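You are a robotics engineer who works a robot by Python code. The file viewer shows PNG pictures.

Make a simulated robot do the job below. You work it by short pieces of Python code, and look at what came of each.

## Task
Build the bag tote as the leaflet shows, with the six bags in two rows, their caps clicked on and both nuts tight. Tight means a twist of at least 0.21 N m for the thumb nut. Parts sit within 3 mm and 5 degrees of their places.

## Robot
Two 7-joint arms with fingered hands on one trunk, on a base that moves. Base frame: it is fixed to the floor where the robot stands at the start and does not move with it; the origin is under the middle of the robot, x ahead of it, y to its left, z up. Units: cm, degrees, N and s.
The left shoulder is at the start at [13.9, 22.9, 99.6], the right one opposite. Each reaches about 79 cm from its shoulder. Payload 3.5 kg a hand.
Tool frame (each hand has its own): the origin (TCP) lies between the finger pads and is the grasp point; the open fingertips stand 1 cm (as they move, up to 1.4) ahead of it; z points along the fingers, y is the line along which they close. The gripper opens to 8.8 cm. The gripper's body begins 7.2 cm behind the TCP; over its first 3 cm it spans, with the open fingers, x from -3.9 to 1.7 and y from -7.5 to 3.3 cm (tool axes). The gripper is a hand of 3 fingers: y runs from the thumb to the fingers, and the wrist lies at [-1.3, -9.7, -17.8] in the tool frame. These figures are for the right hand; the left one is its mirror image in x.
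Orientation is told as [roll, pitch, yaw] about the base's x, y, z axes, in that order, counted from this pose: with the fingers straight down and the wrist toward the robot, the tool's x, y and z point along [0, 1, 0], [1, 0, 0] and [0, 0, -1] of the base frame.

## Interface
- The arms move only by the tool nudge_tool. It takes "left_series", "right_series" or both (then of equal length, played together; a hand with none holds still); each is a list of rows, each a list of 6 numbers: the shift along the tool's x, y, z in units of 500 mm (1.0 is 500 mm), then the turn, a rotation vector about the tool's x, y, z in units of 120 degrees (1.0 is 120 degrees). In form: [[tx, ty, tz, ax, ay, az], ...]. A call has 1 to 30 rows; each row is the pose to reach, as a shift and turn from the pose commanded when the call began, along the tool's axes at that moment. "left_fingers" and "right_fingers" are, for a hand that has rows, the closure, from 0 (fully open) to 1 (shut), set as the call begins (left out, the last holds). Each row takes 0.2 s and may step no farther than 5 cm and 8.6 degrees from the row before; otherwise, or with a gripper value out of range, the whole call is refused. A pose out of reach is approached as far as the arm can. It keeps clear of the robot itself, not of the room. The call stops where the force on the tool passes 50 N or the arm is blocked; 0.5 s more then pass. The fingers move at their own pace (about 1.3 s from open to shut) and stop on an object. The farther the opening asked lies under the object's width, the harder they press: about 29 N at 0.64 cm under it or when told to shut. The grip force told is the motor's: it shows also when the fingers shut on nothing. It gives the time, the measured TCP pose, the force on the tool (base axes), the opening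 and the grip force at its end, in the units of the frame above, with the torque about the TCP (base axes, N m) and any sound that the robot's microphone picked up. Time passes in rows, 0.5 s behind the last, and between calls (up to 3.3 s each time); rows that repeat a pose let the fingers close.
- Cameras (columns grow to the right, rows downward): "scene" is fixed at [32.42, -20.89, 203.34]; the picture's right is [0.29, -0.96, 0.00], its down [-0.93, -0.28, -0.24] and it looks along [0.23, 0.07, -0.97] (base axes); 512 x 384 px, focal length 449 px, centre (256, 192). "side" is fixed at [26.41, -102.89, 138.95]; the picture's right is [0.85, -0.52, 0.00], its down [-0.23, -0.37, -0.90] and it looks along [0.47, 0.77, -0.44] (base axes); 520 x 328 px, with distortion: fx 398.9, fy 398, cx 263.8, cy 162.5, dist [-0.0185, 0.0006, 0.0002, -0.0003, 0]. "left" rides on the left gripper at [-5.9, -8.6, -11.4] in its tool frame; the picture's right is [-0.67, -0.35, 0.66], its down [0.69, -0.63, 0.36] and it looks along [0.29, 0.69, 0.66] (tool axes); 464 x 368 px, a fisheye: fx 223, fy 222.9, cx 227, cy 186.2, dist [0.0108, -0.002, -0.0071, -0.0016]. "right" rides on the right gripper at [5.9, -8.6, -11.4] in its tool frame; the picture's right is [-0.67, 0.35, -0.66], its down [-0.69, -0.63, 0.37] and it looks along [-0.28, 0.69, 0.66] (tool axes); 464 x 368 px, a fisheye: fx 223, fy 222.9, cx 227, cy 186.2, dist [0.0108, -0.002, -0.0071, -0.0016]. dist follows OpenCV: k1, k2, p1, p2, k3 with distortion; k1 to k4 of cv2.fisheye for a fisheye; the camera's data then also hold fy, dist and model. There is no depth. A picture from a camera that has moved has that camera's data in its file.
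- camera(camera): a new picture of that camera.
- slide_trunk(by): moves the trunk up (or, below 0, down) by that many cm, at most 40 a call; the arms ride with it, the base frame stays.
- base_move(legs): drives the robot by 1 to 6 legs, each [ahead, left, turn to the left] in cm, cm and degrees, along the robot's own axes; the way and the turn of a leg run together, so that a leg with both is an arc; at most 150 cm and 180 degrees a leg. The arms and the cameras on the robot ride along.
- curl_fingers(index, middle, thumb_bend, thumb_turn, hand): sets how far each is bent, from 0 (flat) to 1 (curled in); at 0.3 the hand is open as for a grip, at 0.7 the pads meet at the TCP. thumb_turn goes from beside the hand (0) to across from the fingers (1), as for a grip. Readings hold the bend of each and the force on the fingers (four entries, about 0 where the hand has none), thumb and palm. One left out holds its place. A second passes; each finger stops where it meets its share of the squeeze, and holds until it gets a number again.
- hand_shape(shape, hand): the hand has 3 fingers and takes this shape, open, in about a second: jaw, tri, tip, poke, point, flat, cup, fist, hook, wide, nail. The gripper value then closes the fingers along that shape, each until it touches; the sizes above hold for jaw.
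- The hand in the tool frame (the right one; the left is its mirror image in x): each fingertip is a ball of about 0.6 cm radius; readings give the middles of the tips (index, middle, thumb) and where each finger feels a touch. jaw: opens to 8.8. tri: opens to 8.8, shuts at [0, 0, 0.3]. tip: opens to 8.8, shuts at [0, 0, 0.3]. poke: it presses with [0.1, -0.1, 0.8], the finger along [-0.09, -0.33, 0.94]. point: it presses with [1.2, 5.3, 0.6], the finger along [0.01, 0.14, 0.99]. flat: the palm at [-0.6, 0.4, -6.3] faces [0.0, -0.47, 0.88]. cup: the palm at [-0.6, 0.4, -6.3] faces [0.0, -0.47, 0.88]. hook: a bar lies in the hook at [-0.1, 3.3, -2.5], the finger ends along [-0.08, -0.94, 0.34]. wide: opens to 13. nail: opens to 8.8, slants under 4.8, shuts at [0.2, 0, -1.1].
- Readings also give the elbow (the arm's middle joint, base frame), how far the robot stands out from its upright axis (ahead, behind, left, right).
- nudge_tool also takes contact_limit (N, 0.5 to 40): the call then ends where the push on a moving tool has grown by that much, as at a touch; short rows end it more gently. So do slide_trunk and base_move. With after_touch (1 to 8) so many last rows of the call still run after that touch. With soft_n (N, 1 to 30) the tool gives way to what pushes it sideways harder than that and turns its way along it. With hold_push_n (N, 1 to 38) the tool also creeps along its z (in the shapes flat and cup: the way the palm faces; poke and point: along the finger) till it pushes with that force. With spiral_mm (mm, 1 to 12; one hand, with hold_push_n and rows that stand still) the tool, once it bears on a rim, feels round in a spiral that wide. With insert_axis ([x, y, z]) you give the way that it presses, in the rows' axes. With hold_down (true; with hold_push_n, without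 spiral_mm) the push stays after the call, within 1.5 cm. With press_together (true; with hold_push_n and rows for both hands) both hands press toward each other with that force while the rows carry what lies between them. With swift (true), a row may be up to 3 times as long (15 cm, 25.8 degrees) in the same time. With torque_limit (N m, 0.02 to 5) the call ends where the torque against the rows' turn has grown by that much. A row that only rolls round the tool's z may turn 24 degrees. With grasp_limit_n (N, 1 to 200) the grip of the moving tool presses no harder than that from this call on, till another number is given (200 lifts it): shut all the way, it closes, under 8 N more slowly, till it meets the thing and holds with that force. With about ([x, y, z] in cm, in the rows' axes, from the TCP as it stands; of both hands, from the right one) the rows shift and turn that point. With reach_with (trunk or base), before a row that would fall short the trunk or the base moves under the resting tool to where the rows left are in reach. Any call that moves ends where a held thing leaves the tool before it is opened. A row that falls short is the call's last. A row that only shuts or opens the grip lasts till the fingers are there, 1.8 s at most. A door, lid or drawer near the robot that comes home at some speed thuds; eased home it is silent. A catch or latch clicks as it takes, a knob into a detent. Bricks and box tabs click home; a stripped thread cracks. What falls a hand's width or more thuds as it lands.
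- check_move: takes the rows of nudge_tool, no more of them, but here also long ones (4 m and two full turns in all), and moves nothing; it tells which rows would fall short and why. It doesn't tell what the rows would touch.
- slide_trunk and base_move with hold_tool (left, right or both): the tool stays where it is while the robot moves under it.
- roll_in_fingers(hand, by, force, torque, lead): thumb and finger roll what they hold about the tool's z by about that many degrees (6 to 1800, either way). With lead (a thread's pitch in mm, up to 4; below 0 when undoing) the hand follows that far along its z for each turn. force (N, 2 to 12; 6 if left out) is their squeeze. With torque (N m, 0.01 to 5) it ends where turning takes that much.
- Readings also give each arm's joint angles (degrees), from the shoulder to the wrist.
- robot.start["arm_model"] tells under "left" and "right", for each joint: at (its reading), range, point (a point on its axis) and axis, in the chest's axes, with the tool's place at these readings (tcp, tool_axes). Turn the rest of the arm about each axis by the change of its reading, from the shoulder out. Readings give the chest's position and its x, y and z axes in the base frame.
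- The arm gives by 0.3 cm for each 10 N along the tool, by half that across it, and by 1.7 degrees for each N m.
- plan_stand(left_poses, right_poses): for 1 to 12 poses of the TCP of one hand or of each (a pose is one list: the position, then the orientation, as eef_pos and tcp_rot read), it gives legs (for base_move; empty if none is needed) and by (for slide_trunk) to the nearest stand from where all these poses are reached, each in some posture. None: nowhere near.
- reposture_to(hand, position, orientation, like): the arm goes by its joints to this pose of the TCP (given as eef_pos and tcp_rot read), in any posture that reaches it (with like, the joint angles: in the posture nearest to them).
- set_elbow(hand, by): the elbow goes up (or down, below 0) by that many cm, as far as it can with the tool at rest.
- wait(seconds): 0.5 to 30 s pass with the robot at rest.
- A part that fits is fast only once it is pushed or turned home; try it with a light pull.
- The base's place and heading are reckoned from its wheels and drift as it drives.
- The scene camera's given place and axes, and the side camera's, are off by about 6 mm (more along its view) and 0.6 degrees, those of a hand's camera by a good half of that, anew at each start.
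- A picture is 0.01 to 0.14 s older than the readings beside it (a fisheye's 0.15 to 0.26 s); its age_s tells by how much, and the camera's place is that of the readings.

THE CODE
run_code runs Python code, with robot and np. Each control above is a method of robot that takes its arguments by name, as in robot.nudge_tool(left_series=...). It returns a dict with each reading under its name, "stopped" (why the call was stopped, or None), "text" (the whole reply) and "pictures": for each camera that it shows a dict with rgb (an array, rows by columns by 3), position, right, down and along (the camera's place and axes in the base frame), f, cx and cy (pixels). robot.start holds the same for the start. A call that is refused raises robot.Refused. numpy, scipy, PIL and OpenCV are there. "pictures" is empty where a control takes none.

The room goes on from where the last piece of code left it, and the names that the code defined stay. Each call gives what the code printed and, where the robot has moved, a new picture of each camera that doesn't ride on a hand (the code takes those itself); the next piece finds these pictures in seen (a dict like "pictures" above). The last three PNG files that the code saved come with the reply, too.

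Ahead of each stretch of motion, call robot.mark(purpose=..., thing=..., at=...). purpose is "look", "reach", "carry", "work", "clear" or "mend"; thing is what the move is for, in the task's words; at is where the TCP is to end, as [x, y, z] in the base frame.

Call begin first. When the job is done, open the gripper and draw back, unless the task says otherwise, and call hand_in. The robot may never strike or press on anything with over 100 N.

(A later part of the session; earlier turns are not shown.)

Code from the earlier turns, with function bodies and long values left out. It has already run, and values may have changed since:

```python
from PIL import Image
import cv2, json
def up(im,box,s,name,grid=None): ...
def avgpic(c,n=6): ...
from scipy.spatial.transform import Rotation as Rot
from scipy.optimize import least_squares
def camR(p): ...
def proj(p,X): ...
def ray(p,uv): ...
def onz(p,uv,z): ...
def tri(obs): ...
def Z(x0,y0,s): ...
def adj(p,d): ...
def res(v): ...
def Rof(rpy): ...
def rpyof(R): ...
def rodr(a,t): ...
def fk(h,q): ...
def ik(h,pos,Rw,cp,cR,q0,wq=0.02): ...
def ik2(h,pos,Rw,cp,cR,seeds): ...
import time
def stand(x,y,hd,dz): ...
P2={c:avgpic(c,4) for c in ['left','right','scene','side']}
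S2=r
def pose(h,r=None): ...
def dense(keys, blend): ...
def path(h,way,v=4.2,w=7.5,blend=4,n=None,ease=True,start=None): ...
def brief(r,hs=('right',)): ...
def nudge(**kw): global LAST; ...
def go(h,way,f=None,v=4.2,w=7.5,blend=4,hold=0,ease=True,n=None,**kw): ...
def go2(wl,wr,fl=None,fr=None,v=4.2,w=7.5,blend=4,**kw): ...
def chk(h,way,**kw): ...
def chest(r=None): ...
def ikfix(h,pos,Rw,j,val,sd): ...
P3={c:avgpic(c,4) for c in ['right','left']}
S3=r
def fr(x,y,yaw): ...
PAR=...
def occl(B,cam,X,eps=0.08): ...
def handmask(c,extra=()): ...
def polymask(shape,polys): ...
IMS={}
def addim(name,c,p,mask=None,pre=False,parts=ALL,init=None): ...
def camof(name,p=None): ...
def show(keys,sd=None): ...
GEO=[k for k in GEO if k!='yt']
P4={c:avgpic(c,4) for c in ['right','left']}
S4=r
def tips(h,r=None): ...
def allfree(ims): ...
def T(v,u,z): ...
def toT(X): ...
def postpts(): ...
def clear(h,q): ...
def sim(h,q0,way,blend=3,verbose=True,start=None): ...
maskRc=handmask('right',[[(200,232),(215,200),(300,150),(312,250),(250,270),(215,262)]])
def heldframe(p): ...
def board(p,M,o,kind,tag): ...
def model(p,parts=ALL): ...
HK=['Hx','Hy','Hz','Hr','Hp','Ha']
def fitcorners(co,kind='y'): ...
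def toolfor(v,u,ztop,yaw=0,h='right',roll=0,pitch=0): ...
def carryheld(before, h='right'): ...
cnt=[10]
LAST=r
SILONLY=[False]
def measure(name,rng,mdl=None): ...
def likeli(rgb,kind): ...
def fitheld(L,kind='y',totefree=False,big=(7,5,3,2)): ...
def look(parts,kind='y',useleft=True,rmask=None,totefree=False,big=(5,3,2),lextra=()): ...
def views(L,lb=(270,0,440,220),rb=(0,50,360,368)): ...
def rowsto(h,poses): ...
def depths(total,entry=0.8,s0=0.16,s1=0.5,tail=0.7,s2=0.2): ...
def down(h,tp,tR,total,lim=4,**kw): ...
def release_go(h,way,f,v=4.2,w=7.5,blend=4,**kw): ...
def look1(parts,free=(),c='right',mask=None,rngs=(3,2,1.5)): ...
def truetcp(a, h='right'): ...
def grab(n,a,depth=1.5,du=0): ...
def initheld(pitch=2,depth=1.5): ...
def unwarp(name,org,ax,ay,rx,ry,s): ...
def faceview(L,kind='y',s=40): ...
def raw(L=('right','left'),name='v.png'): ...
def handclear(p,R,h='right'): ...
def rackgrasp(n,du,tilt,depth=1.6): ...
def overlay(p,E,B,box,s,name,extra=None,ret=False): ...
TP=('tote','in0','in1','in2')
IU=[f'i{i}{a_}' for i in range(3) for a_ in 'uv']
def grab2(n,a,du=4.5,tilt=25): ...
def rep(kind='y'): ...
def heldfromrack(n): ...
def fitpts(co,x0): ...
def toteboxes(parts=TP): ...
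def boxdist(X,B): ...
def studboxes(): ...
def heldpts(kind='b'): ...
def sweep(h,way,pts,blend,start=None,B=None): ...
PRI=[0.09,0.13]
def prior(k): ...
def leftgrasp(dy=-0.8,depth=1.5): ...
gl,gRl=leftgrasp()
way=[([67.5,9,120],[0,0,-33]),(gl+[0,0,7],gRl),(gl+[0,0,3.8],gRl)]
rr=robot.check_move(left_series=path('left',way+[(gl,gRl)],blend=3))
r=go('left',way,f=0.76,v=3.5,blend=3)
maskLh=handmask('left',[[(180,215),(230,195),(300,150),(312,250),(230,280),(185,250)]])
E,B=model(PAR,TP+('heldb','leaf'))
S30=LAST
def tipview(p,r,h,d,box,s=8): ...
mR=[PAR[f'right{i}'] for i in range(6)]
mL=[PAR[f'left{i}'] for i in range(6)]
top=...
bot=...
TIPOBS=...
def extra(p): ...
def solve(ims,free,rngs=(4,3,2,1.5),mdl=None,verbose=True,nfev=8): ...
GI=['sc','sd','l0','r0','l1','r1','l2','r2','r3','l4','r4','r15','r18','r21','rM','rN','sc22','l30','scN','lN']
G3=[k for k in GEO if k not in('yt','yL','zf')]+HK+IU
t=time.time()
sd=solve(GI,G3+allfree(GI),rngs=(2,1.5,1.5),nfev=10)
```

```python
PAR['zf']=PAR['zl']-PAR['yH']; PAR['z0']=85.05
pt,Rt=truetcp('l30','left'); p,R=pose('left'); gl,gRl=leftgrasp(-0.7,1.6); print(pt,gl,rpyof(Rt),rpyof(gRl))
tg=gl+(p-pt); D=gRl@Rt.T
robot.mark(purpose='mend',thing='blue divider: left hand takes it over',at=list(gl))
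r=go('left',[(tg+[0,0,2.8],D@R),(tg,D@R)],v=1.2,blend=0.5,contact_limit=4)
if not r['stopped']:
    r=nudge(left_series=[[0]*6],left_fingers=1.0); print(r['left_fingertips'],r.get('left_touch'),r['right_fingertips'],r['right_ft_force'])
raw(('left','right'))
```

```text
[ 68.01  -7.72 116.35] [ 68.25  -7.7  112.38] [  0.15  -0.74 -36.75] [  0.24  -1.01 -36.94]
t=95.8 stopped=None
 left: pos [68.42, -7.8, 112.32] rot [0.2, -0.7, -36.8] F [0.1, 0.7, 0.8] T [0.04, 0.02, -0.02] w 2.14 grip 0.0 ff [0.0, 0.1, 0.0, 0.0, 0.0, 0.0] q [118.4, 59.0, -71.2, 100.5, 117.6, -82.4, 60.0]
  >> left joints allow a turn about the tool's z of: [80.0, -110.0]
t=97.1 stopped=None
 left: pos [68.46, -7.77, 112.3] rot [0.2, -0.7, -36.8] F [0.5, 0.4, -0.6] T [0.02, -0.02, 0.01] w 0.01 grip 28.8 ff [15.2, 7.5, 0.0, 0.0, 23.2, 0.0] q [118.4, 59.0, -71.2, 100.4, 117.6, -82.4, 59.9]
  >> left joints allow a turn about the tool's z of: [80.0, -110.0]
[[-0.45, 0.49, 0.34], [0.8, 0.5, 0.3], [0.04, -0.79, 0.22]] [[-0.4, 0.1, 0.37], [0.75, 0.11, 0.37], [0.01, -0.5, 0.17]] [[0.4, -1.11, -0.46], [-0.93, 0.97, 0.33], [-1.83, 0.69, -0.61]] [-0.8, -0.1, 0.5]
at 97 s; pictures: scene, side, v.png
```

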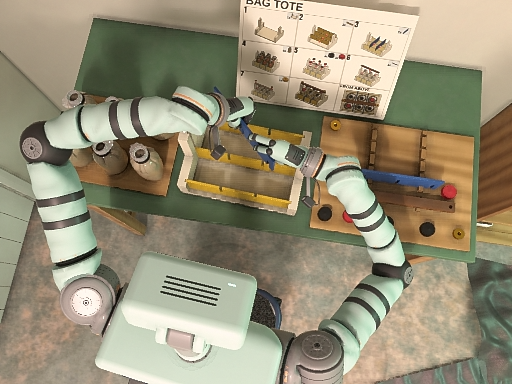

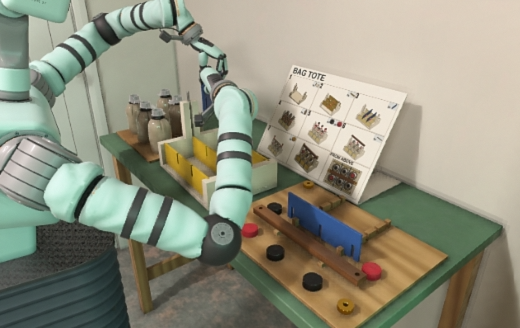

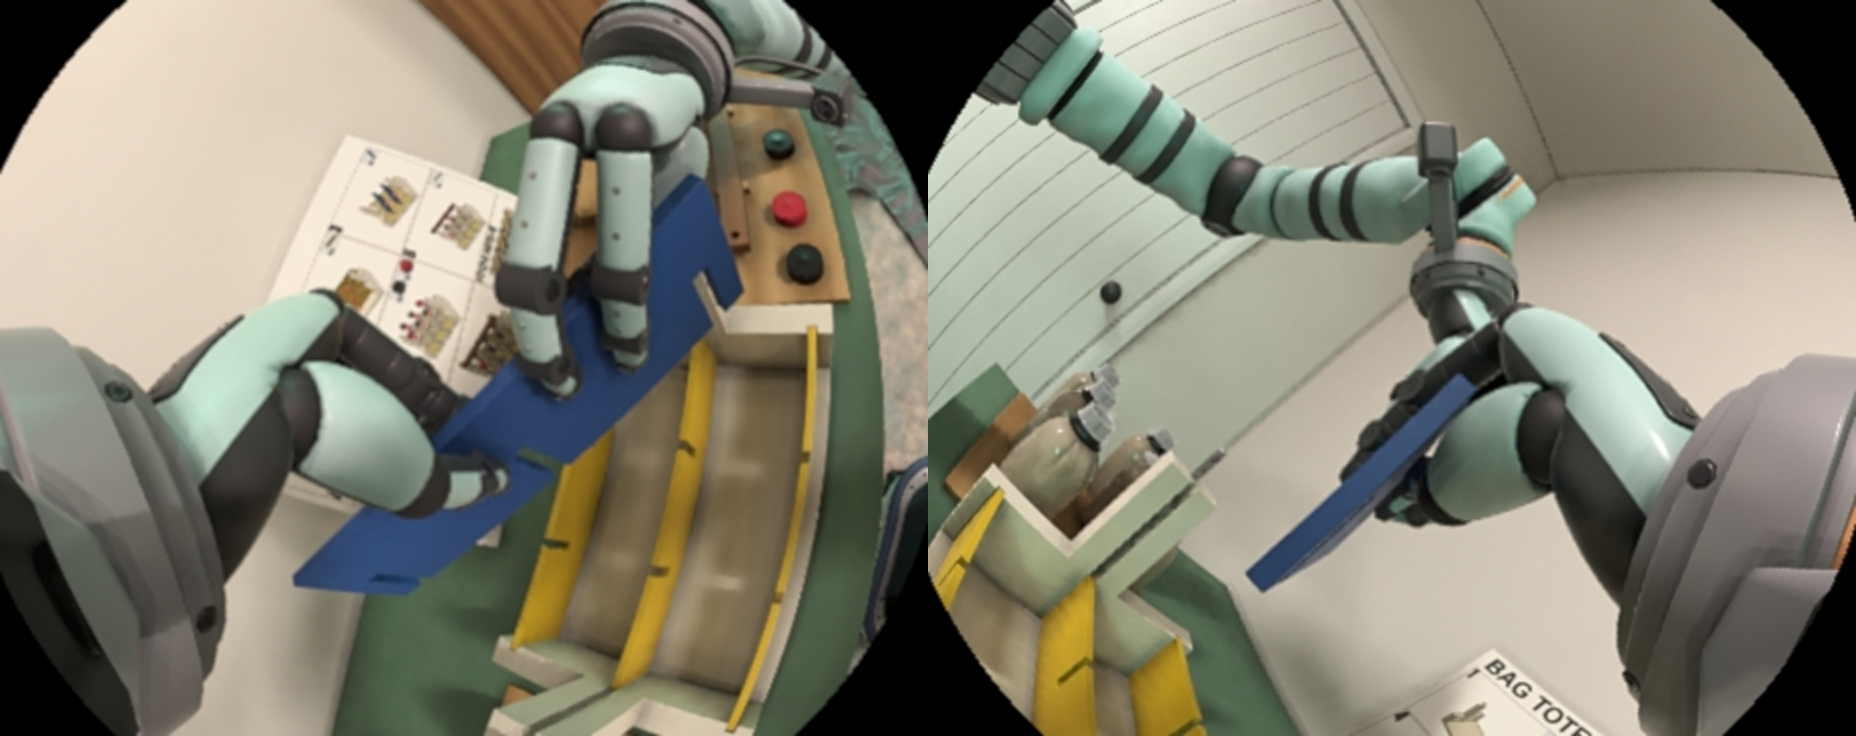

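```python
Mh,oh=heldframe(PAR); p,R=pose('right')
steps=[(-0.5,0,0),(-0.9,0.1,0.1),(-1.1,0.2,0.3),(-1.3,0.4,0.6),(-1.7,1.2,1.2),(-2.4,2.6,2.0),(-3.2,4.5,2.7),(-4,6.3,3.2)]
robot.mark(purpose='mend',thing='blue divider: right hand lets go',at=list(p+Mh@np.array(steps[-1])))
r=nudge(right_series=rowsto('right',[(p+Mh@np.array(s_),R) for s_ in steps]),right_fingers=0.3)
brief(r,['left']); print(r['left_fingertips'],r.get('left_touch'),r['right_fingertips'])
raw(('left','right'))
```

```text
t=99.8 stopped=None
 right: pos [63.5, -18.54, 115.26] rot [-14.5, -58.2, 94.3] F [-0.1, -0.1, -0.7] T [0.05, 0.02, -0.02] w 6.16 grip 0.1 ff [0.1, 0.0, 0.0, 0.0, 0.1, 0.0] q [56.4, 48.4, -9.7, 111.9, 134.1, -53.5, -25.7]
  >> right joints allow a turn about the tool's z of: [30.0, -60.0]
t=99.8 stopped=None
 left: pos [68.46, -7.81, 112.29] rot [0.2, -0.7, -36.8] F [0.5, 0.0, -0.3] T [0.0, 0.0, 0.02] w 0.0 grip 29.0 ff [17.7, 10.9, 0.1, 0.0, 28.7, 0.0] q [118.4, 59.0, -71.2, 100.4, 117.6, -82.3, 59.9]
  >> right joints allow a turn about the tool's z of: [30.0, -60.0]
[[-0.53, 0.52, 0.46], [0.8, 0.5, 0.3], [-0.08, -0.64, 0.15]] [[-0.57, 0.22, 0.3], [0.75, 0.21, 0.31], [0.02, -0.41, 0.16]] [[0.52, 3.67, 0.26], [-0.98, 3.67, 0.29], [0.05, -3.8, 0.15]]
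at 100 s; pictures: scene, side, v.png
```

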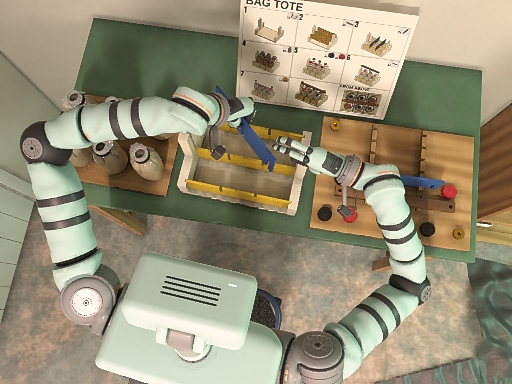

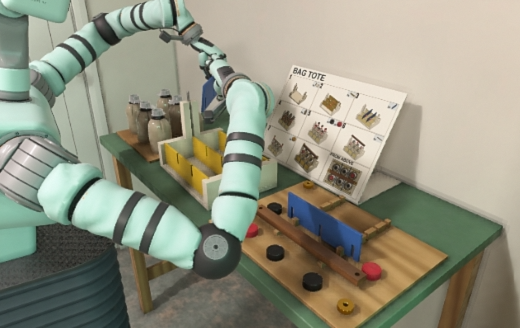

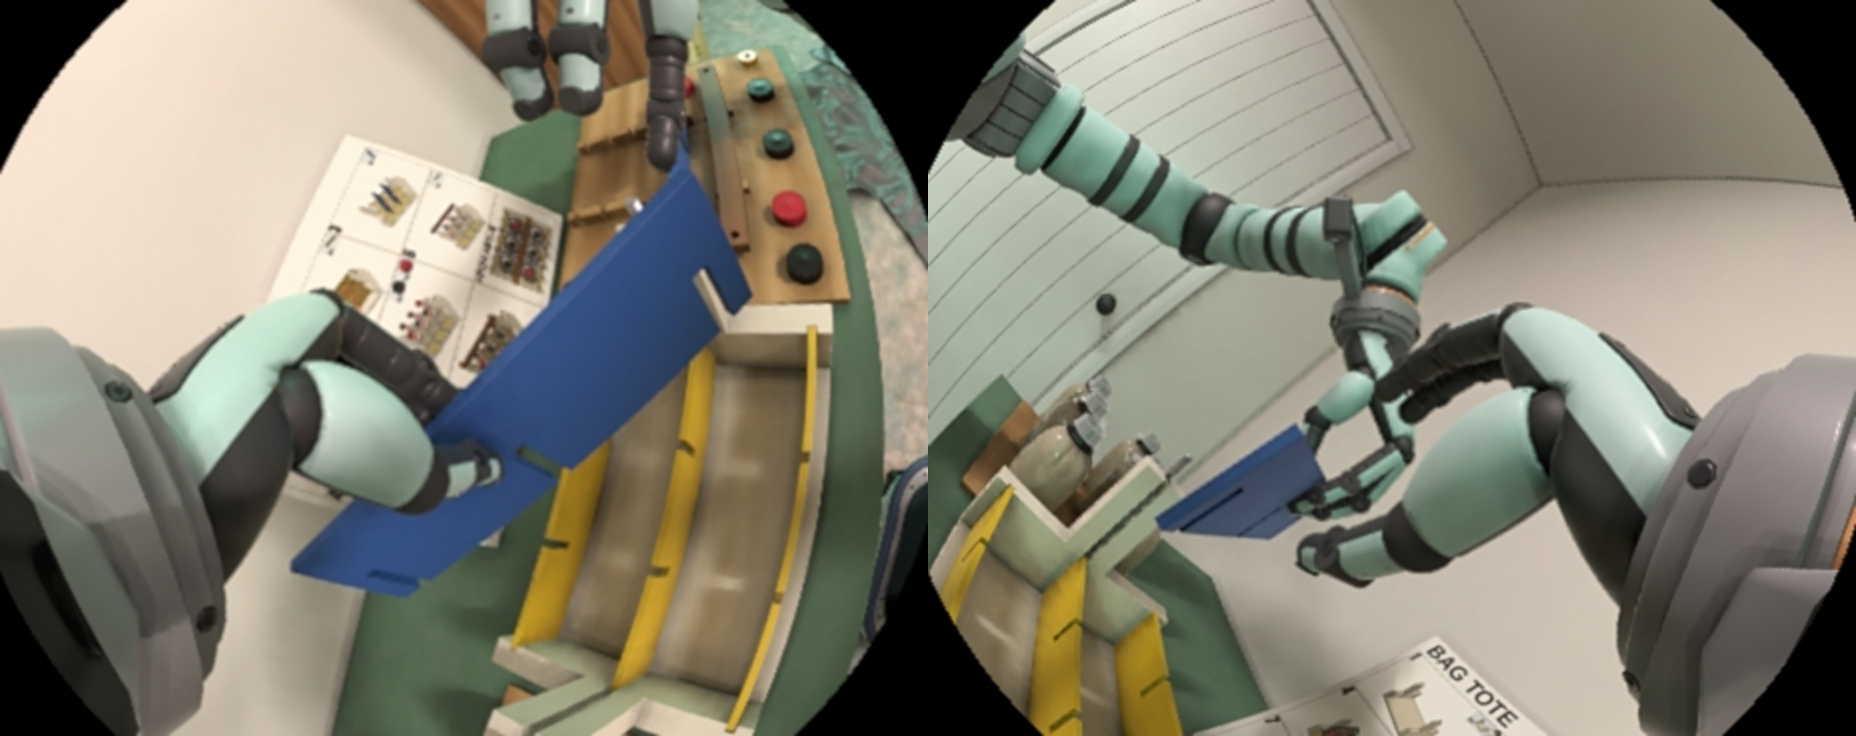

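```python
maskLc=handmask('left',[[(200,232),(215,200),(300,150),(312,250),(250,270),(215,262)]])
def handblob(q,h):
    p,R=pose(h); s=1 if h=='right' else -1; m=np.zeros(q['rgb'].shape[:2],np.uint8); c,Rc=chest(); P=c+fk(h,LAST[h+'_joint angles'])[2]@Rc.T
    tp=np.array(LAST[h+'_fingertips'])*[s,1,1]; bl=[]
    for t_,base,rad in [(tp[0],(0.5,3,-5),1.3),(tp[1],(-1.5,3,-5),1.3),(tp[2],(0,-3.5,-6.5),1.5)]:
        for a_ in np.linspace(0,1,5): bl.append((t_*(1-a_)+np.array(base)*a_+([0,np.sin(a_*np.pi)*1.0,0] if base[1]>0 else 0),rad+0.5*a_))
    bl+=[((-1,1,-7),3),((-1,-3,-9),3.5),((-1.3,-7,-13),4.5),((-1.3,-10,-18),5.5),((5.9,-8.6,-11.4),2.5),((3,-8,-12),2)]
    S=[(p+R@(np.array(c_)*[s,1,1]),rad) for c_,rad in bl]+[(P[i]+(P[j]-P[i])*a_,5.2) for i,j in[(3,4),(4,5),(1,3)] for a_ in np.linspace(0,1,7)]
    for X,rad in S:
        d=np.linalg.norm(X-q['position'])
        if (X-q['position'])@q['along']<0.3*d: continue
        u,v=proj(q,X)[0]; cv2.circle(m,(int(u),int(v)),int(rad/d*q['f']*1.1)+1,1,-1)
    return m>0
def look(parts,kind='b',hold='left',use=('left','right','scene'),totefree=False,big=(5,3,2),fit=True):
    cnt[0]+=1; L=[]
    for c in use:
        n=f'{c[:2]}{cnt[0]}'; p=avgpic(c,3); addim(n,c,p,mask=np.zeros(p['rgb'].shape[:2],bool),parts=parts); q=camof(n)
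        m=np.zeros(p['rgb'].shape[:2],bool)
        for h in('left','right'):
            if h!=c: m|=handblob(q,h)
            else: m|=(maskLc if h=='left' else maskRc) if LAST[h+'_width']<3 else handmask(h,[[(180,215),(230,195),(300,150),(312,250),(230,280),(185,280)]])
        IMS[n]['mask']=m; L.append(n)
    if fit: fitheld(L,kind,totefree,big)
    return L
def rep(kind='b',h='left'):
    M,o=heldframe(PAR); L=PAR[kind+'L'] if kind=='y' else 9.0
    for nm,a in [('bottom +',[0,L,-PAR['yH']]),('bottom -',[0,-L,-PAR['yH']]),('top +',[0,L,0]),('top -',[0,-L,0])]: print(nm,toT(M@a+o))
    p,R=pose(h); print('in tool',R.T@(o-p),'axes',(R.T@M).T.round(3).tolist())
def views(L,boxes=None,s=3,name='v.png'):
    out=[]
    for i,n in enumerate(L):
        E,B=model(PAR,IMS[n]['parts']); c=IMS[n]['c']
        bx,sc_={'left':((130,40,440,368),s),'right':((20,40,330,368),s),'scene':((170,90,320,225),4),'side':((150,70,290,215),4)}[c]
        if boxes and boxes[i]: bx=boxes[i]
        out.append(overlay(camof(n),E,B,bx,sc_,None,ret=True))
    H=max(x.shape[0] for x in out); Image.fromarray(np.hstack([np.pad(x,((0,H-x.shape[0]),(0,0),(0,0))) for x in out])).save(name)
PAR['Hp']-=8
L=look(TP+('heldb',),big=(12,8,5,3,2)); rep(); views(L[:2],s=3)
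```

```text
{'le31': (70, 0.25), 'ri31': (35, 0.26), 'sc31': (23, 0.78)}
Hx=68.08, Hy=-8.24, Hz=114.72, Hr=0.23, Hp=-6.08, Ha=142.76
{'le31': (493, 0.15), 'ri31': (294, 0.21), 'sc31': (191, 0.12)}
Hx=68.19±0.03, Hy=-8.53±0.03, Hz=114.17±0.03, Hr=0.38±0.19, Hp=-7.48±0.20, Ha=142.34±0.09, tx=67.06, ty=-8.30, tyaw=3.69
le31 [-0.02  0.11 -0.13  0.   -0.07  0.01]
ri31 [ 0.03  0.14 -0.18 -0.13 -0.03 -0.25]
sc31 [0 0 0 0 0 0]
bottom + [ -5.49  -6.53 107.71]
bottom - [  6.38   6.99 107.59]
top + [ -4.82  -7.06 114.23]
top - [  7.06   6.46 114.11]
in tool [-0.73  0.24 -1.88] axes [[0.015, -0.99, -0.142], [-1.0, -0.014, -0.01], [0.008, 0.142, -0.99]]
at 100 s; pictures: v.png
```

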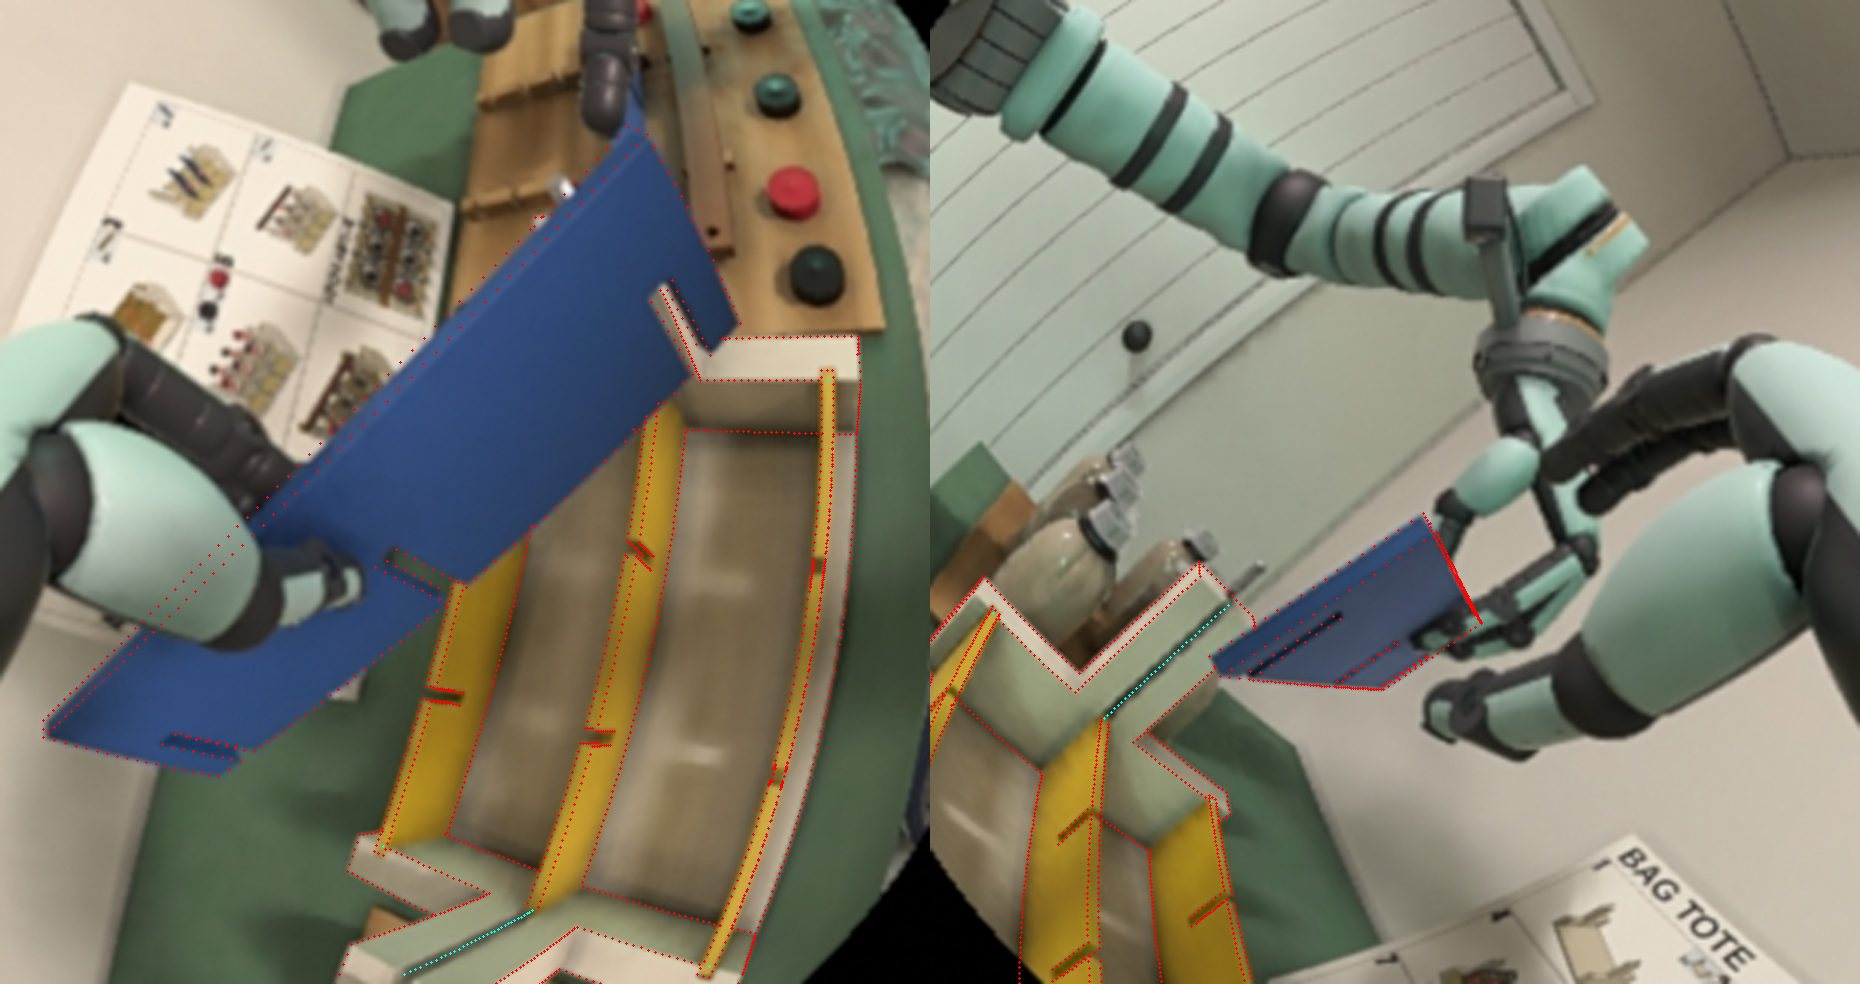

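```python
Hh='left'
def toolfor(v,u,ztop,yaw=0,h='right',roll=0,pitch=0):
    M,o=heldframe(PAR); p,R=pose(h)
    Mt=Rot.from_euler('xyz',[roll,pitch,PAR['tyaw']+yaw],degrees=True).as_matrix(); D=Mt@M.T
    return T(v,u,ztop)+D@(p-o), D@R
for pitch in (0,-4):
    tp,tR=toolfor(0,-4.5,PAR['zl']+2.9,yaw=90,h='left',pitch=pitch); print(tp,rpyof(tR),handclear(tp,tR,'left'))
    for v in [85,100,115,130,145]:
        q,e,el=ikfix('left',tp,tR,0,v,[100,42,-80,92,116,-70,-2]); print('  ',np.round(q),round(e,2),el,clear('left',q))
th,tR=toolfor(0,-4.5,PAR['zl']+1.5+PAR['yH'],yaw=90,h='left')
wl=[(th+[0,0,9],tR),(th,tR)]
sim('left',LAST['left_joint angles'],wl); sim('left',LAST['left_joint angles'],wl+[(th-[0,0,5.2],tR)]); sweep('left',wl,heldpts(),3)
wr=[([65,-27,117],[-8,-30,65]),([66,-33,112],[0,0,30])]
sim('right',LAST['right_joint angles'],wr); print(robot.check_move(right_series=path('right',wr))['text'][:200])
```

```text
[ 68.09 -12.76  93.72] [  0.47  -8.19 -85.5 ] {'knuckle': 4.6, 'palm': 9.8, 'flange': 5.0, 'wrist': 3.0, 'cam': 5.8}
   [ 85.  46. -61.  93. 120. -64. -10.] 0.0 [ 52.85  23.5  107.02] [11.3  2.8  7.8  9.6]
   [100.  50. -83.  93. 133. -47. -23.] 0.0 [ 52.89  23.37 113.93] [13.8  4.5  7.8  9.6]
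   [ 115.   49. -105.   93.  156.  -35.  -43.] 0.0 [ 52.39  21.17 120.  ] [15.5  6.   7.8  9.6]
   [ 120.   48. -112.   94.  164.  -32.  -50.] 1.04 [ 52.01  19.95 122.16] [16.4  6.7  8.   9.8]
   [ 123.   48. -114.   95.  164.  -30.  -50.] 2.42 [ 51.76  19.49 123.09] [16.9  7.3  8.4 10.1]
[ 68.09 -12.63  93.73] [  0.53  -4.19 -85.51] {'knuckle': 4.3, 'palm': 9.4, 'flange': 5.8, 'wrist': 4.3, 'cam': 6.4}
   [ 85.  44. -58.  91. 118. -71.  -5.] 0.0 [ 53.23  22.5  106.69] [10.3  3.2  9.1 10.4]
   [100.  49. -81.  92. 130. -53. -17.] 0.0 [ 53.21  22.64 113.81] [13.1  5.3  9.1 10.4]
   [ 115.   48. -103.   92.  149.  -40.  -34.] 0.0 [ 52.6   20.61 119.98] [15.3  6.9  9.1 10.4]
   [ 123.   46. -115.   92.  164.  -34.  -47.] 0.73 [ 51.95  18.62 123.24] [16.7  7.9  9.2 10.5]
   [ 125.   45. -117.   94.  164.  -32.  -47.] 2.11 [ 51.66  18.16 124.12] [17.3  8.4  9.5 10.7]
[ 89.  47. -56.  93. 124. -71.  -4.] elbow [ 53.04  23.47 109.31] min clear [13.   7.3 11.  11.3] margin 31
[ 83.  46. -58.  94. 119. -67.  -8.] elbow [ 52.67  23.69 106.22] min clear [11.3  2.9  7.7  9.5] margin 30
held clearance [8.2 8.5 8.7 9.  9.1 9.2 9.2 9.2 9.2 9.2 9.1 9.1 8.8 7.5 6.  4.5 3.  1.5] {'knuckle': 4.7, 'palm': 10.3, 'flange': 7.0, 'wrist': 6.3, 'cam': 7.4}
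[ 96.  82. -47. 110. 125. -94.  54.] elbow [ 41.55 -59.41 118.27] min clear [30.4 21.3 17.2 15.8] margin 29
every row is in reach
right fingertips at the last pose, as now bent (base frame): [[69.0, -30.8, 111.7], [69.8, -32.0, 111.7], [62.8, -34.9, 111.8]]
at 100 s; pictures: scene, side
```

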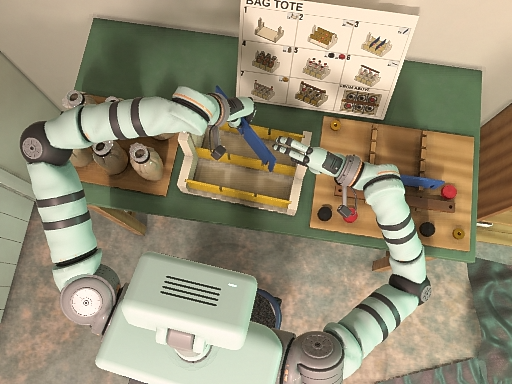

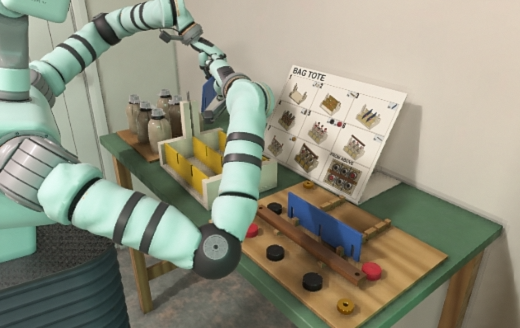

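```python
robot.mark(purpose='carry',thing='first blue divider to the right slots',at=list(th))
b4=LAST; r=go2(wl,wr,fr=0.8,v=2.5,w=5.5,blend=4); carryheld(b4,'left'); print(r['left_elbow'],clear('left',r['left_joint angles']),r['left_fingertips'])
dz=121.5-r['left_elbow'][2]
if dz>3:
    b4=LAST; r=robot.set_elbow(hand='left',by=float(dz)); LAST=r; brief(r,['left']); carryheld(b4,'left'); print(r['left_elbow'],clear('left',r['left_joint angles']),r['left_fingertips'])
L=look(TP+('heldb',),big=(10,7,5,3,2)); rep(); views(L[:2],s=3)
```

```text
t=103.8 stopped=None
 left: pos [67.99, -12.78, 98.84] rot [0.6, -8.4, -85.8] F [-0.1, 0.0, -0.8] T [0.03, 0.0, 0.0] w 0.0 grip 28.3 ff [18.5, 10.0, 0.1, 0.1, 28.5, 0.0] q [87.9, 46.6, -55.1, 93.4, 123.5, -71.5, -4.5]
 right: pos [66.05, -33.04, 111.95] rot [0.1, 0.0, 29.9] F [0.2, 0.2, -0.3] T [-0.01, 0.0, -0.01] w 1.62 grip 0.0 ff [0.0, 0.0, 0.0, 0.0, 0.1, 0.0] q [95.6, 81.5, -47.2, 110.1, 124.9, -94.3, 54.3]
  >> left joints allow a turn about the tool's z of: [60.0, -160.0] | right joints allow a turn about the tool's z of: [120.0, -60.0]
[53.29, 23.07, 108.59] [12.7  7.1 10.9 11.3] [[-0.53, 0.52, 0.46], [0.99, 0.45, 0.28], [-0.1, -0.73, 0.12]]
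t=105.2 stopped=None
 left: pos [67.96, -12.82, 98.86] rot [0.7, -8.4, -85.7] F [-0.3, -0.1, -0.1] T [-0.04, 0.0, 0.01] w 0.0 grip 29.1 ff [19.9, 7.9, 0.0, 0.1, 27.8, 0.0] q [118.7, 52.6, -101.0, 93.7, 155.5, -41.3, -36.1]
[51.04, 22.23, 122.37] [18.8 10.4 11.  11.4] [[-0.53, 0.52, 0.46], [1.15, 0.33, 0.23], [-0.27, -0.72, 0.13]]
{'le32': (99, 0.27), 'ri32': (55, 0.34), 'sc32': (23, 0.42)}
Hx=67.01, Hy=-13.24, Hz=101.18, Hr=-2.82, Hp=1.00, Ha=102.74
{'le32': (360, 0.21), 'ri32': (394, 0.2), 'sc32': (235, 0.16)}
Hx=67.04±0.02, Hy=-13.04±0.03, Hz=100.90±0.03, Hr=-2.32±0.19, Hp=2.13±0.28, Ha=102.72±0.11, tx=67.06, ty=-8.30, tyaw=3.69
le32 [-0.03  0.06 -0.11 -0.18  0.04  0.16]
ri32 [-0.13  0.07 -0.11 -0.01  0.02 -0.05]
sc32 [0 0 0 0 0 0]
bottom + [-8.9  -6.35 93.96]
bottom - [ 8.86 -3.51 94.69]
top + [ -9.2   -6.15 100.53]
top - [  8.56  -3.31 101.26]
in tool [-0.9   0.45 -2.  ] axes [[-0.145, -0.983, -0.109], [-0.989, 0.14, 0.05], [-0.033, 0.115, -0.993]]
at 105 s; pictures: scene, side, v.png
```

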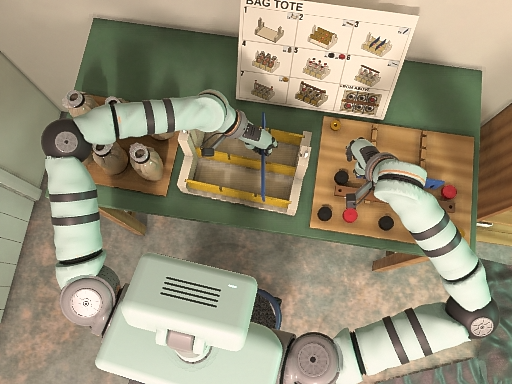

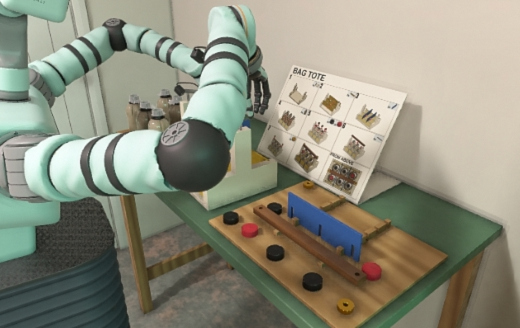

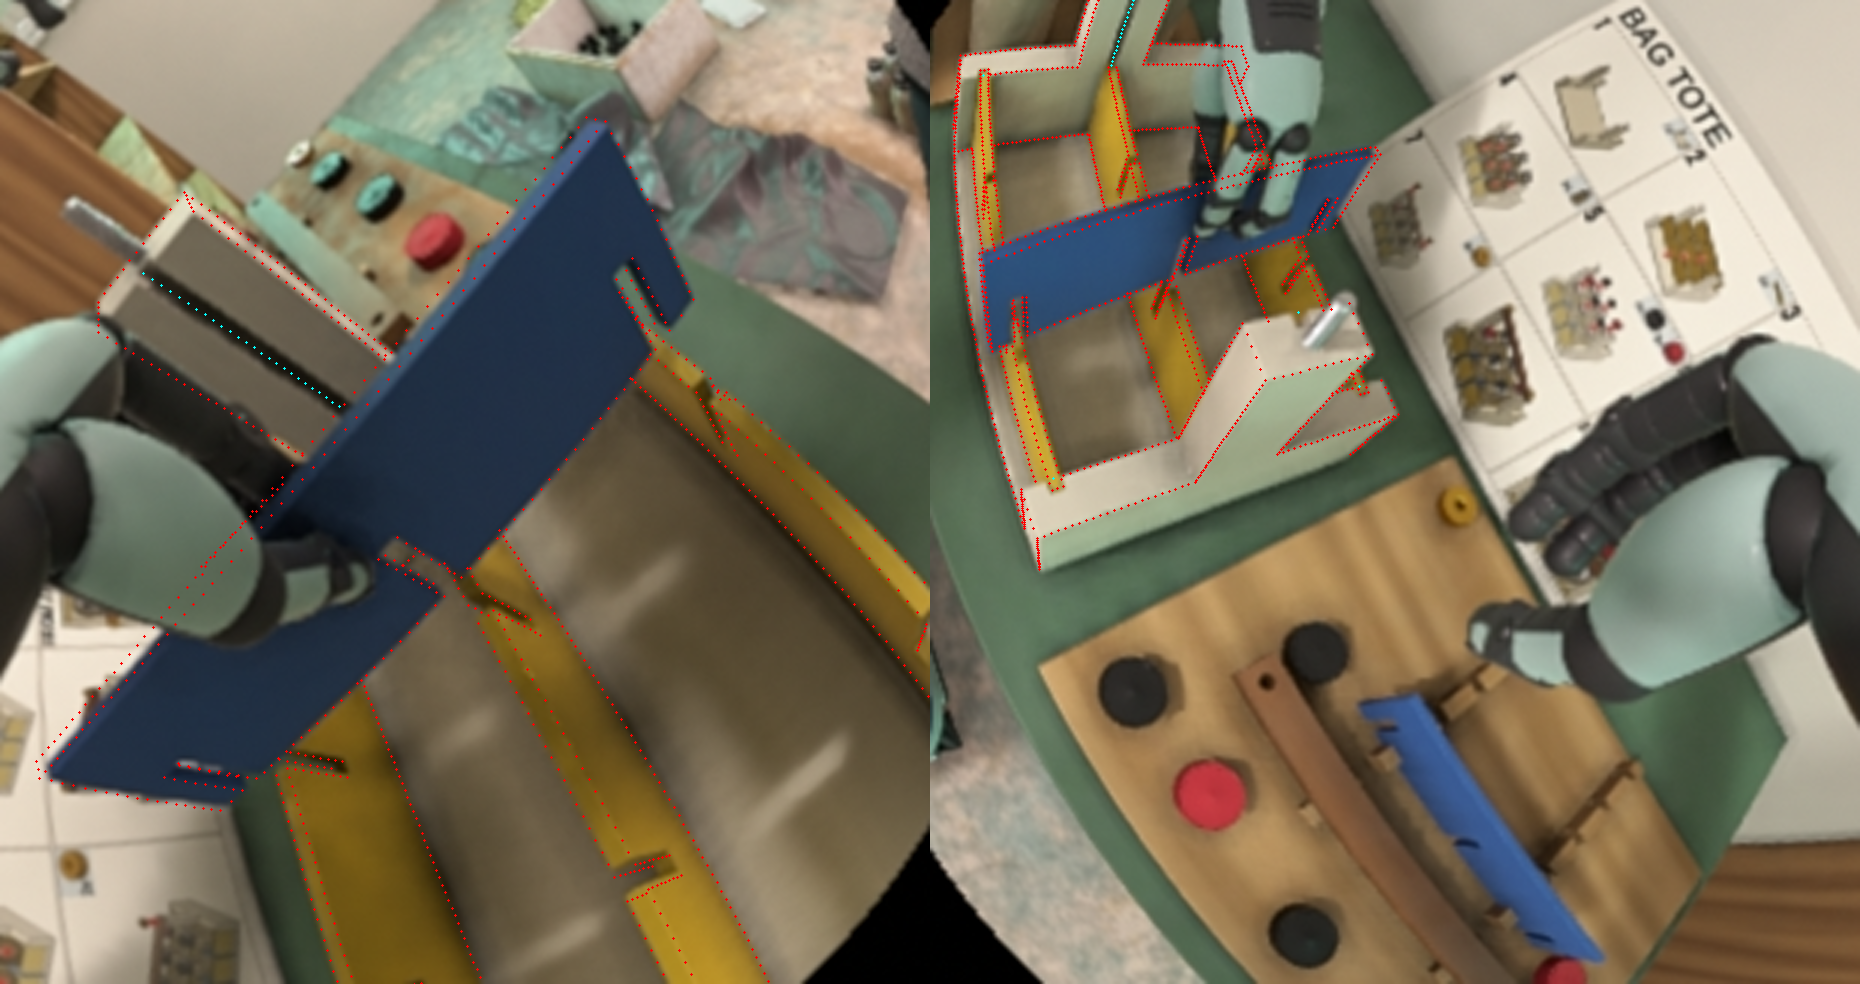

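```python
tp,tR=toolfor(0,-4.5,PAR['zl']+0.9+PAR['yH'],yaw=90,h='left'); print(tp,rpyof(tR))
robot.mark(purpose='carry',thing='first blue divider into the right slots',at=list(tp))
b4=LAST; r=go('left',[(tp,tR)],v=0.8,w=3,f=1.0,grasp_limit_n=12); carryheld(b4,'left'); print(r['left_elbow'],clear('left',r['left_joint angles']),r['left_fingertips'],r.get('left_touch'))
L=look(TP+('heldb',),big=(7,5,3,2)); rep(); views(L[:2],s=3); faceview(L[:2],'b')
```

```text
[ 68.2  -12.65  98.12] [ -1.92  -6.63 -94.43]
t=106.9 stopped=None
 left: pos [68.31, -12.64, 98.19] rot [-1.9, -6.7, -94.5] F [0.3, 0.2, 0.8] T [-0.04, -0.05, 0.02] w 0.0 grip 12.0 ff [7.4, 4.9, 0.1, 0.0, 12.2, 0.0] q [108.5, 48.9, -87.6, 84.9, 154.9, -60.0, -34.9]
  >> left joints allow a turn about the tool's z of: [50.0, -70.0]
[52.98, 21.35, 118.02] [15.4  9.3 11.7 11.5] [[-0.56, 0.43, 0.33], [0.88, 0.46, 0.29], [-0.01, -0.89, 0.25]] [[-0.49, 0.09, 0.3], [0.94, 0.17, 0.33], [-0.02, -0.49, 0.29]]
{'le33': (28, 0.58), 'ri33': (81, 0.26), 'sc33': (25, 1.05)}
Hx=67.84, Hy=-12.45, Hz=100.34, Hr=3.54, Hp=2.08, Ha=85.03
{'le33': (118, 0.32), 'ri33': (429, 0.16), 'sc33': (246, 0.16)}
Hx=67.73±0.03, Hy=-12.37±0.03, Hz=100.33±0.03, Hr=3.02±0.18, Hp=3.84±0.26, Ha=84.64±0.13, tx=67.06, ty=-8.30, tyaw=3.69
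le33 [ 0.1   0.05  0.14  0.11 -0.08 -0.11]
ri33 [ 0.04  0.05 -0.04  0.03  0.11 -0.02]
sc33 [0 0 0 0 0 0]
bottom + [-8.88 -3.04 94.25]
bottom - [ 8.86 -5.93 93.3 ]
top + [ -8.47  -2.66 100.81]
top - [ 9.28 -5.55 99.86]
in tool [-0.67  0.03 -2.13] axes [[0.013, -0.999, -0.05], [-1.0, -0.012, -0.021], [0.021, 0.051, -0.999]]
at 107 s; pictures: scene, side, v.png, f.png
```

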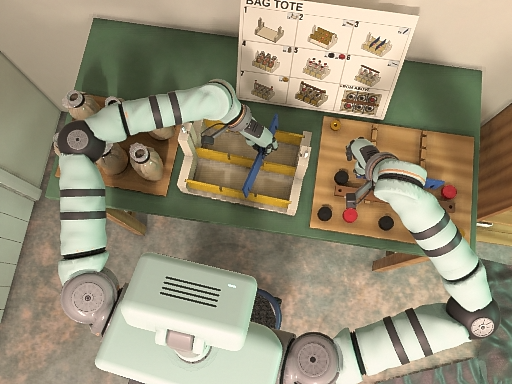

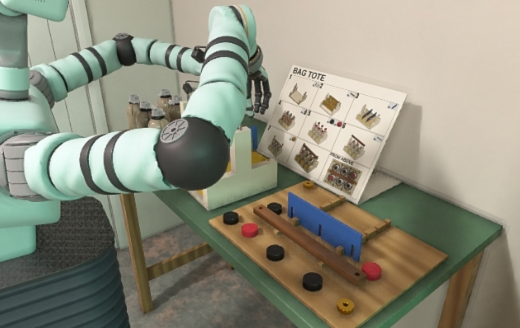

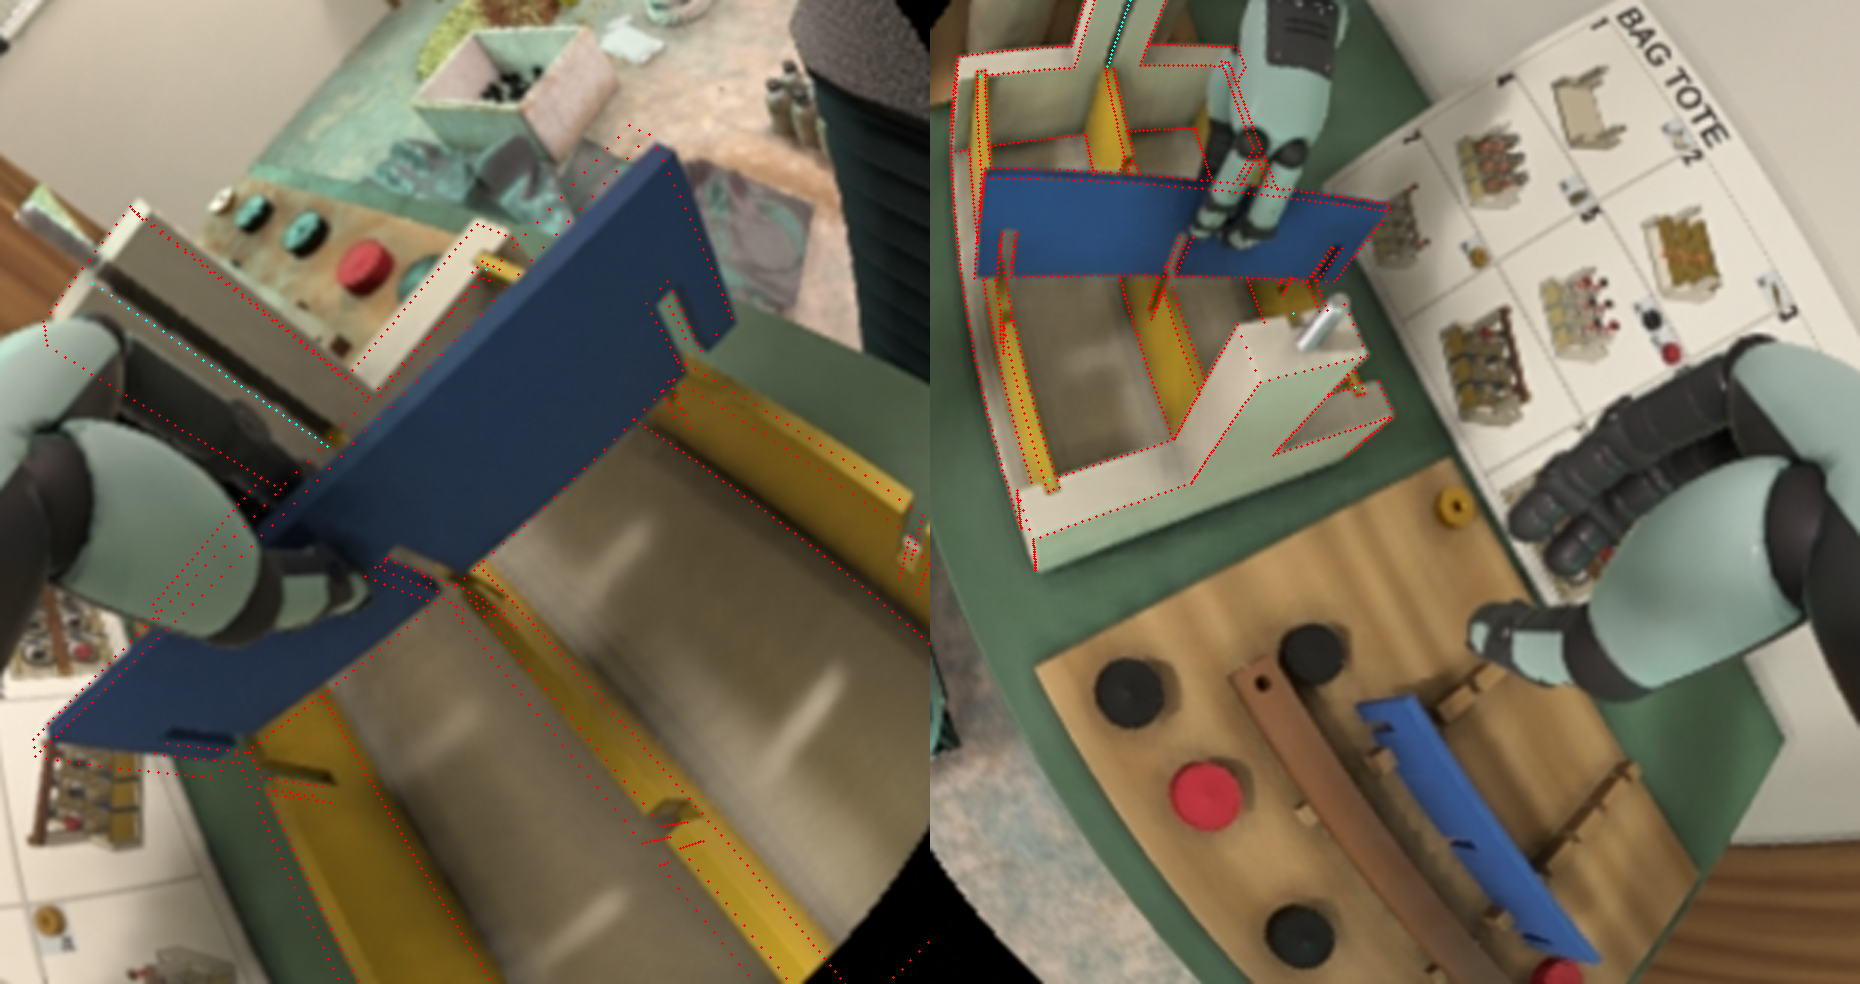

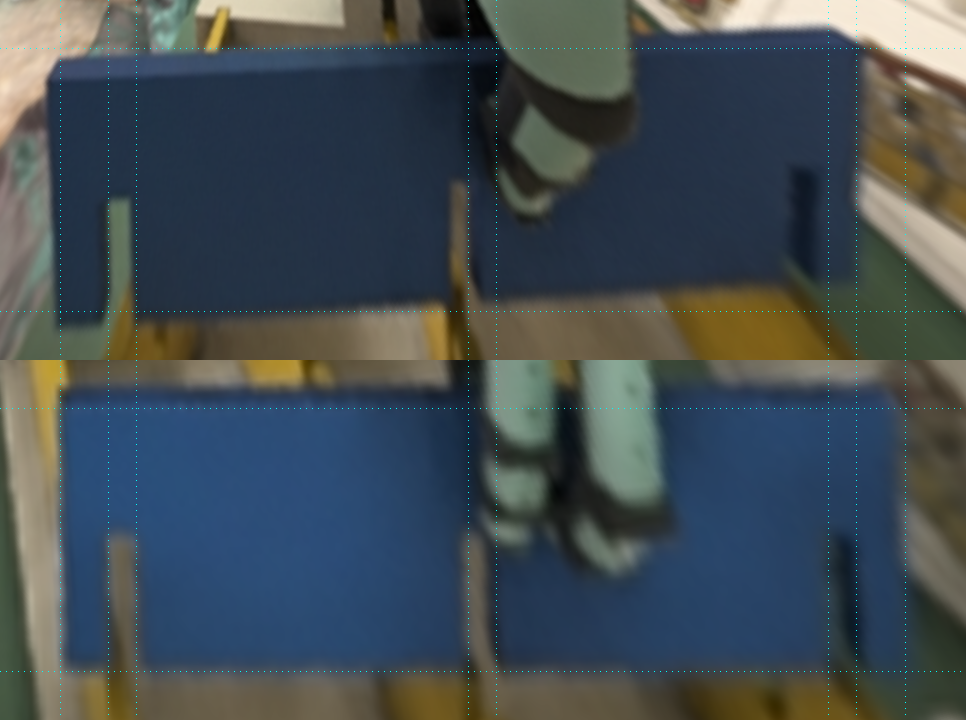

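```python
def fitcams(L,kind='b',rngs=(9,6,4,3,2)):
    for n in L:
        I=IMS[n]
        if I['c'] not in('left','right'): continue
        for i in range(6): PAR[f'{n}_{i}']=0
        keep=(I['parts'],I['mask']); I['parts']=tuple(x for x in I['parts'] if not x.startswith('held'))
        if kind=='b': I['mask']=I['mask']|(cv2.dilate((likeli(I['p']['rgb'],'b')[...,0]>60).astype(np.uint8),np.ones((7,7),np.uint8))>0)
        PRI[:]=[0.25,0.2]
        try: solve([n],allfree([n]),rngs=rngs)
        finally: I['parts'],I['mask']=keep; PRI[:]=[0.12,0.13]
        print(n,np.array([PAR[f'{n}_{i}'] for i in range(6)]))
def fitheld(L,kind='y',totefree=False,big=(7,5,3,2)):
    fitcams(L,kind)
    keep={n:IMS[n]['f'] for n in L}
    for n in L: IMS[n]['f']=likeli(IMS[n]['p']['rgb'],kind)
    SILONLY[0]=True
    try: solve(L,HK,rngs=big)
    finally:
        SILONLY[0]=False
        for n in L: IMS[n]['f']=keep[n]
    show(HK)
    sd=solve(L,HK+allfree(L)+(['tx','ty','tyaw'] if totefree else []),rngs=(2,1.5,1.5)); show(HK+['tx','ty','tyaw'],sd)
    for n in L: print(n,np.array([PAR[f'{n}_{i}'] for i in range(6)],float))
PAR.update(Hr=1,Hp=3,Hz=100.2)
fitheld(L,'b',big=(10,7,5,3,2)); rep(); views(L[:2],s=3); faceview(L[:2],'b')
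```

```text
{'le33': (312, 0.2)}
le33 [-0.15  0.38 -0.24 -0.08  0.17  0.21]
{'ri33': (322, 0.14)}
ri33 [ 0.03  0.05 -0.05  0.02  0.14 -0.01]
{'le33': (93, 0.18), 'ri33': (84, 0.56), 'sc33': (28, 0.6)}
Hx=67.63, Hy=-12.26, Hz=100.30, Hr=1.03, Hp=3.85, Ha=83.27
{'le33': (454, 0.18), 'ri33': (429, 0.16), 'sc33': (248, 0.13)}
Hx=67.66±0.02, Hy=-12.06±0.02, Hz=100.07±0.02, Hr=1.54±0.14, Hp=5.59±0.15, Ha=83.34±0.08, tx=67.06, ty=-8.30, tyaw=3.69
le33 [-0.13  0.38 -0.26 -0.09  0.12  0.2 ]
ri33 [ 0.04  0.04 -0.07 -0.    0.13 -0.02]
sc33 [0. 0. 0. 0. 0. 0.]
bottom + [-8.77 -2.75 93.76]
bottom - [ 8.92 -6.03 93.28]
top + [ -8.48  -2.15 100.31]
top - [ 9.21 -5.43 99.83]
in tool [-0.75 -0.3  -1.9 ] axes [[0.037, -0.999, -0.02], [-0.999, -0.037, 0.002], [-0.003, 0.02, -1.0]]
at 107 s; pictures: v.png, f.png
```

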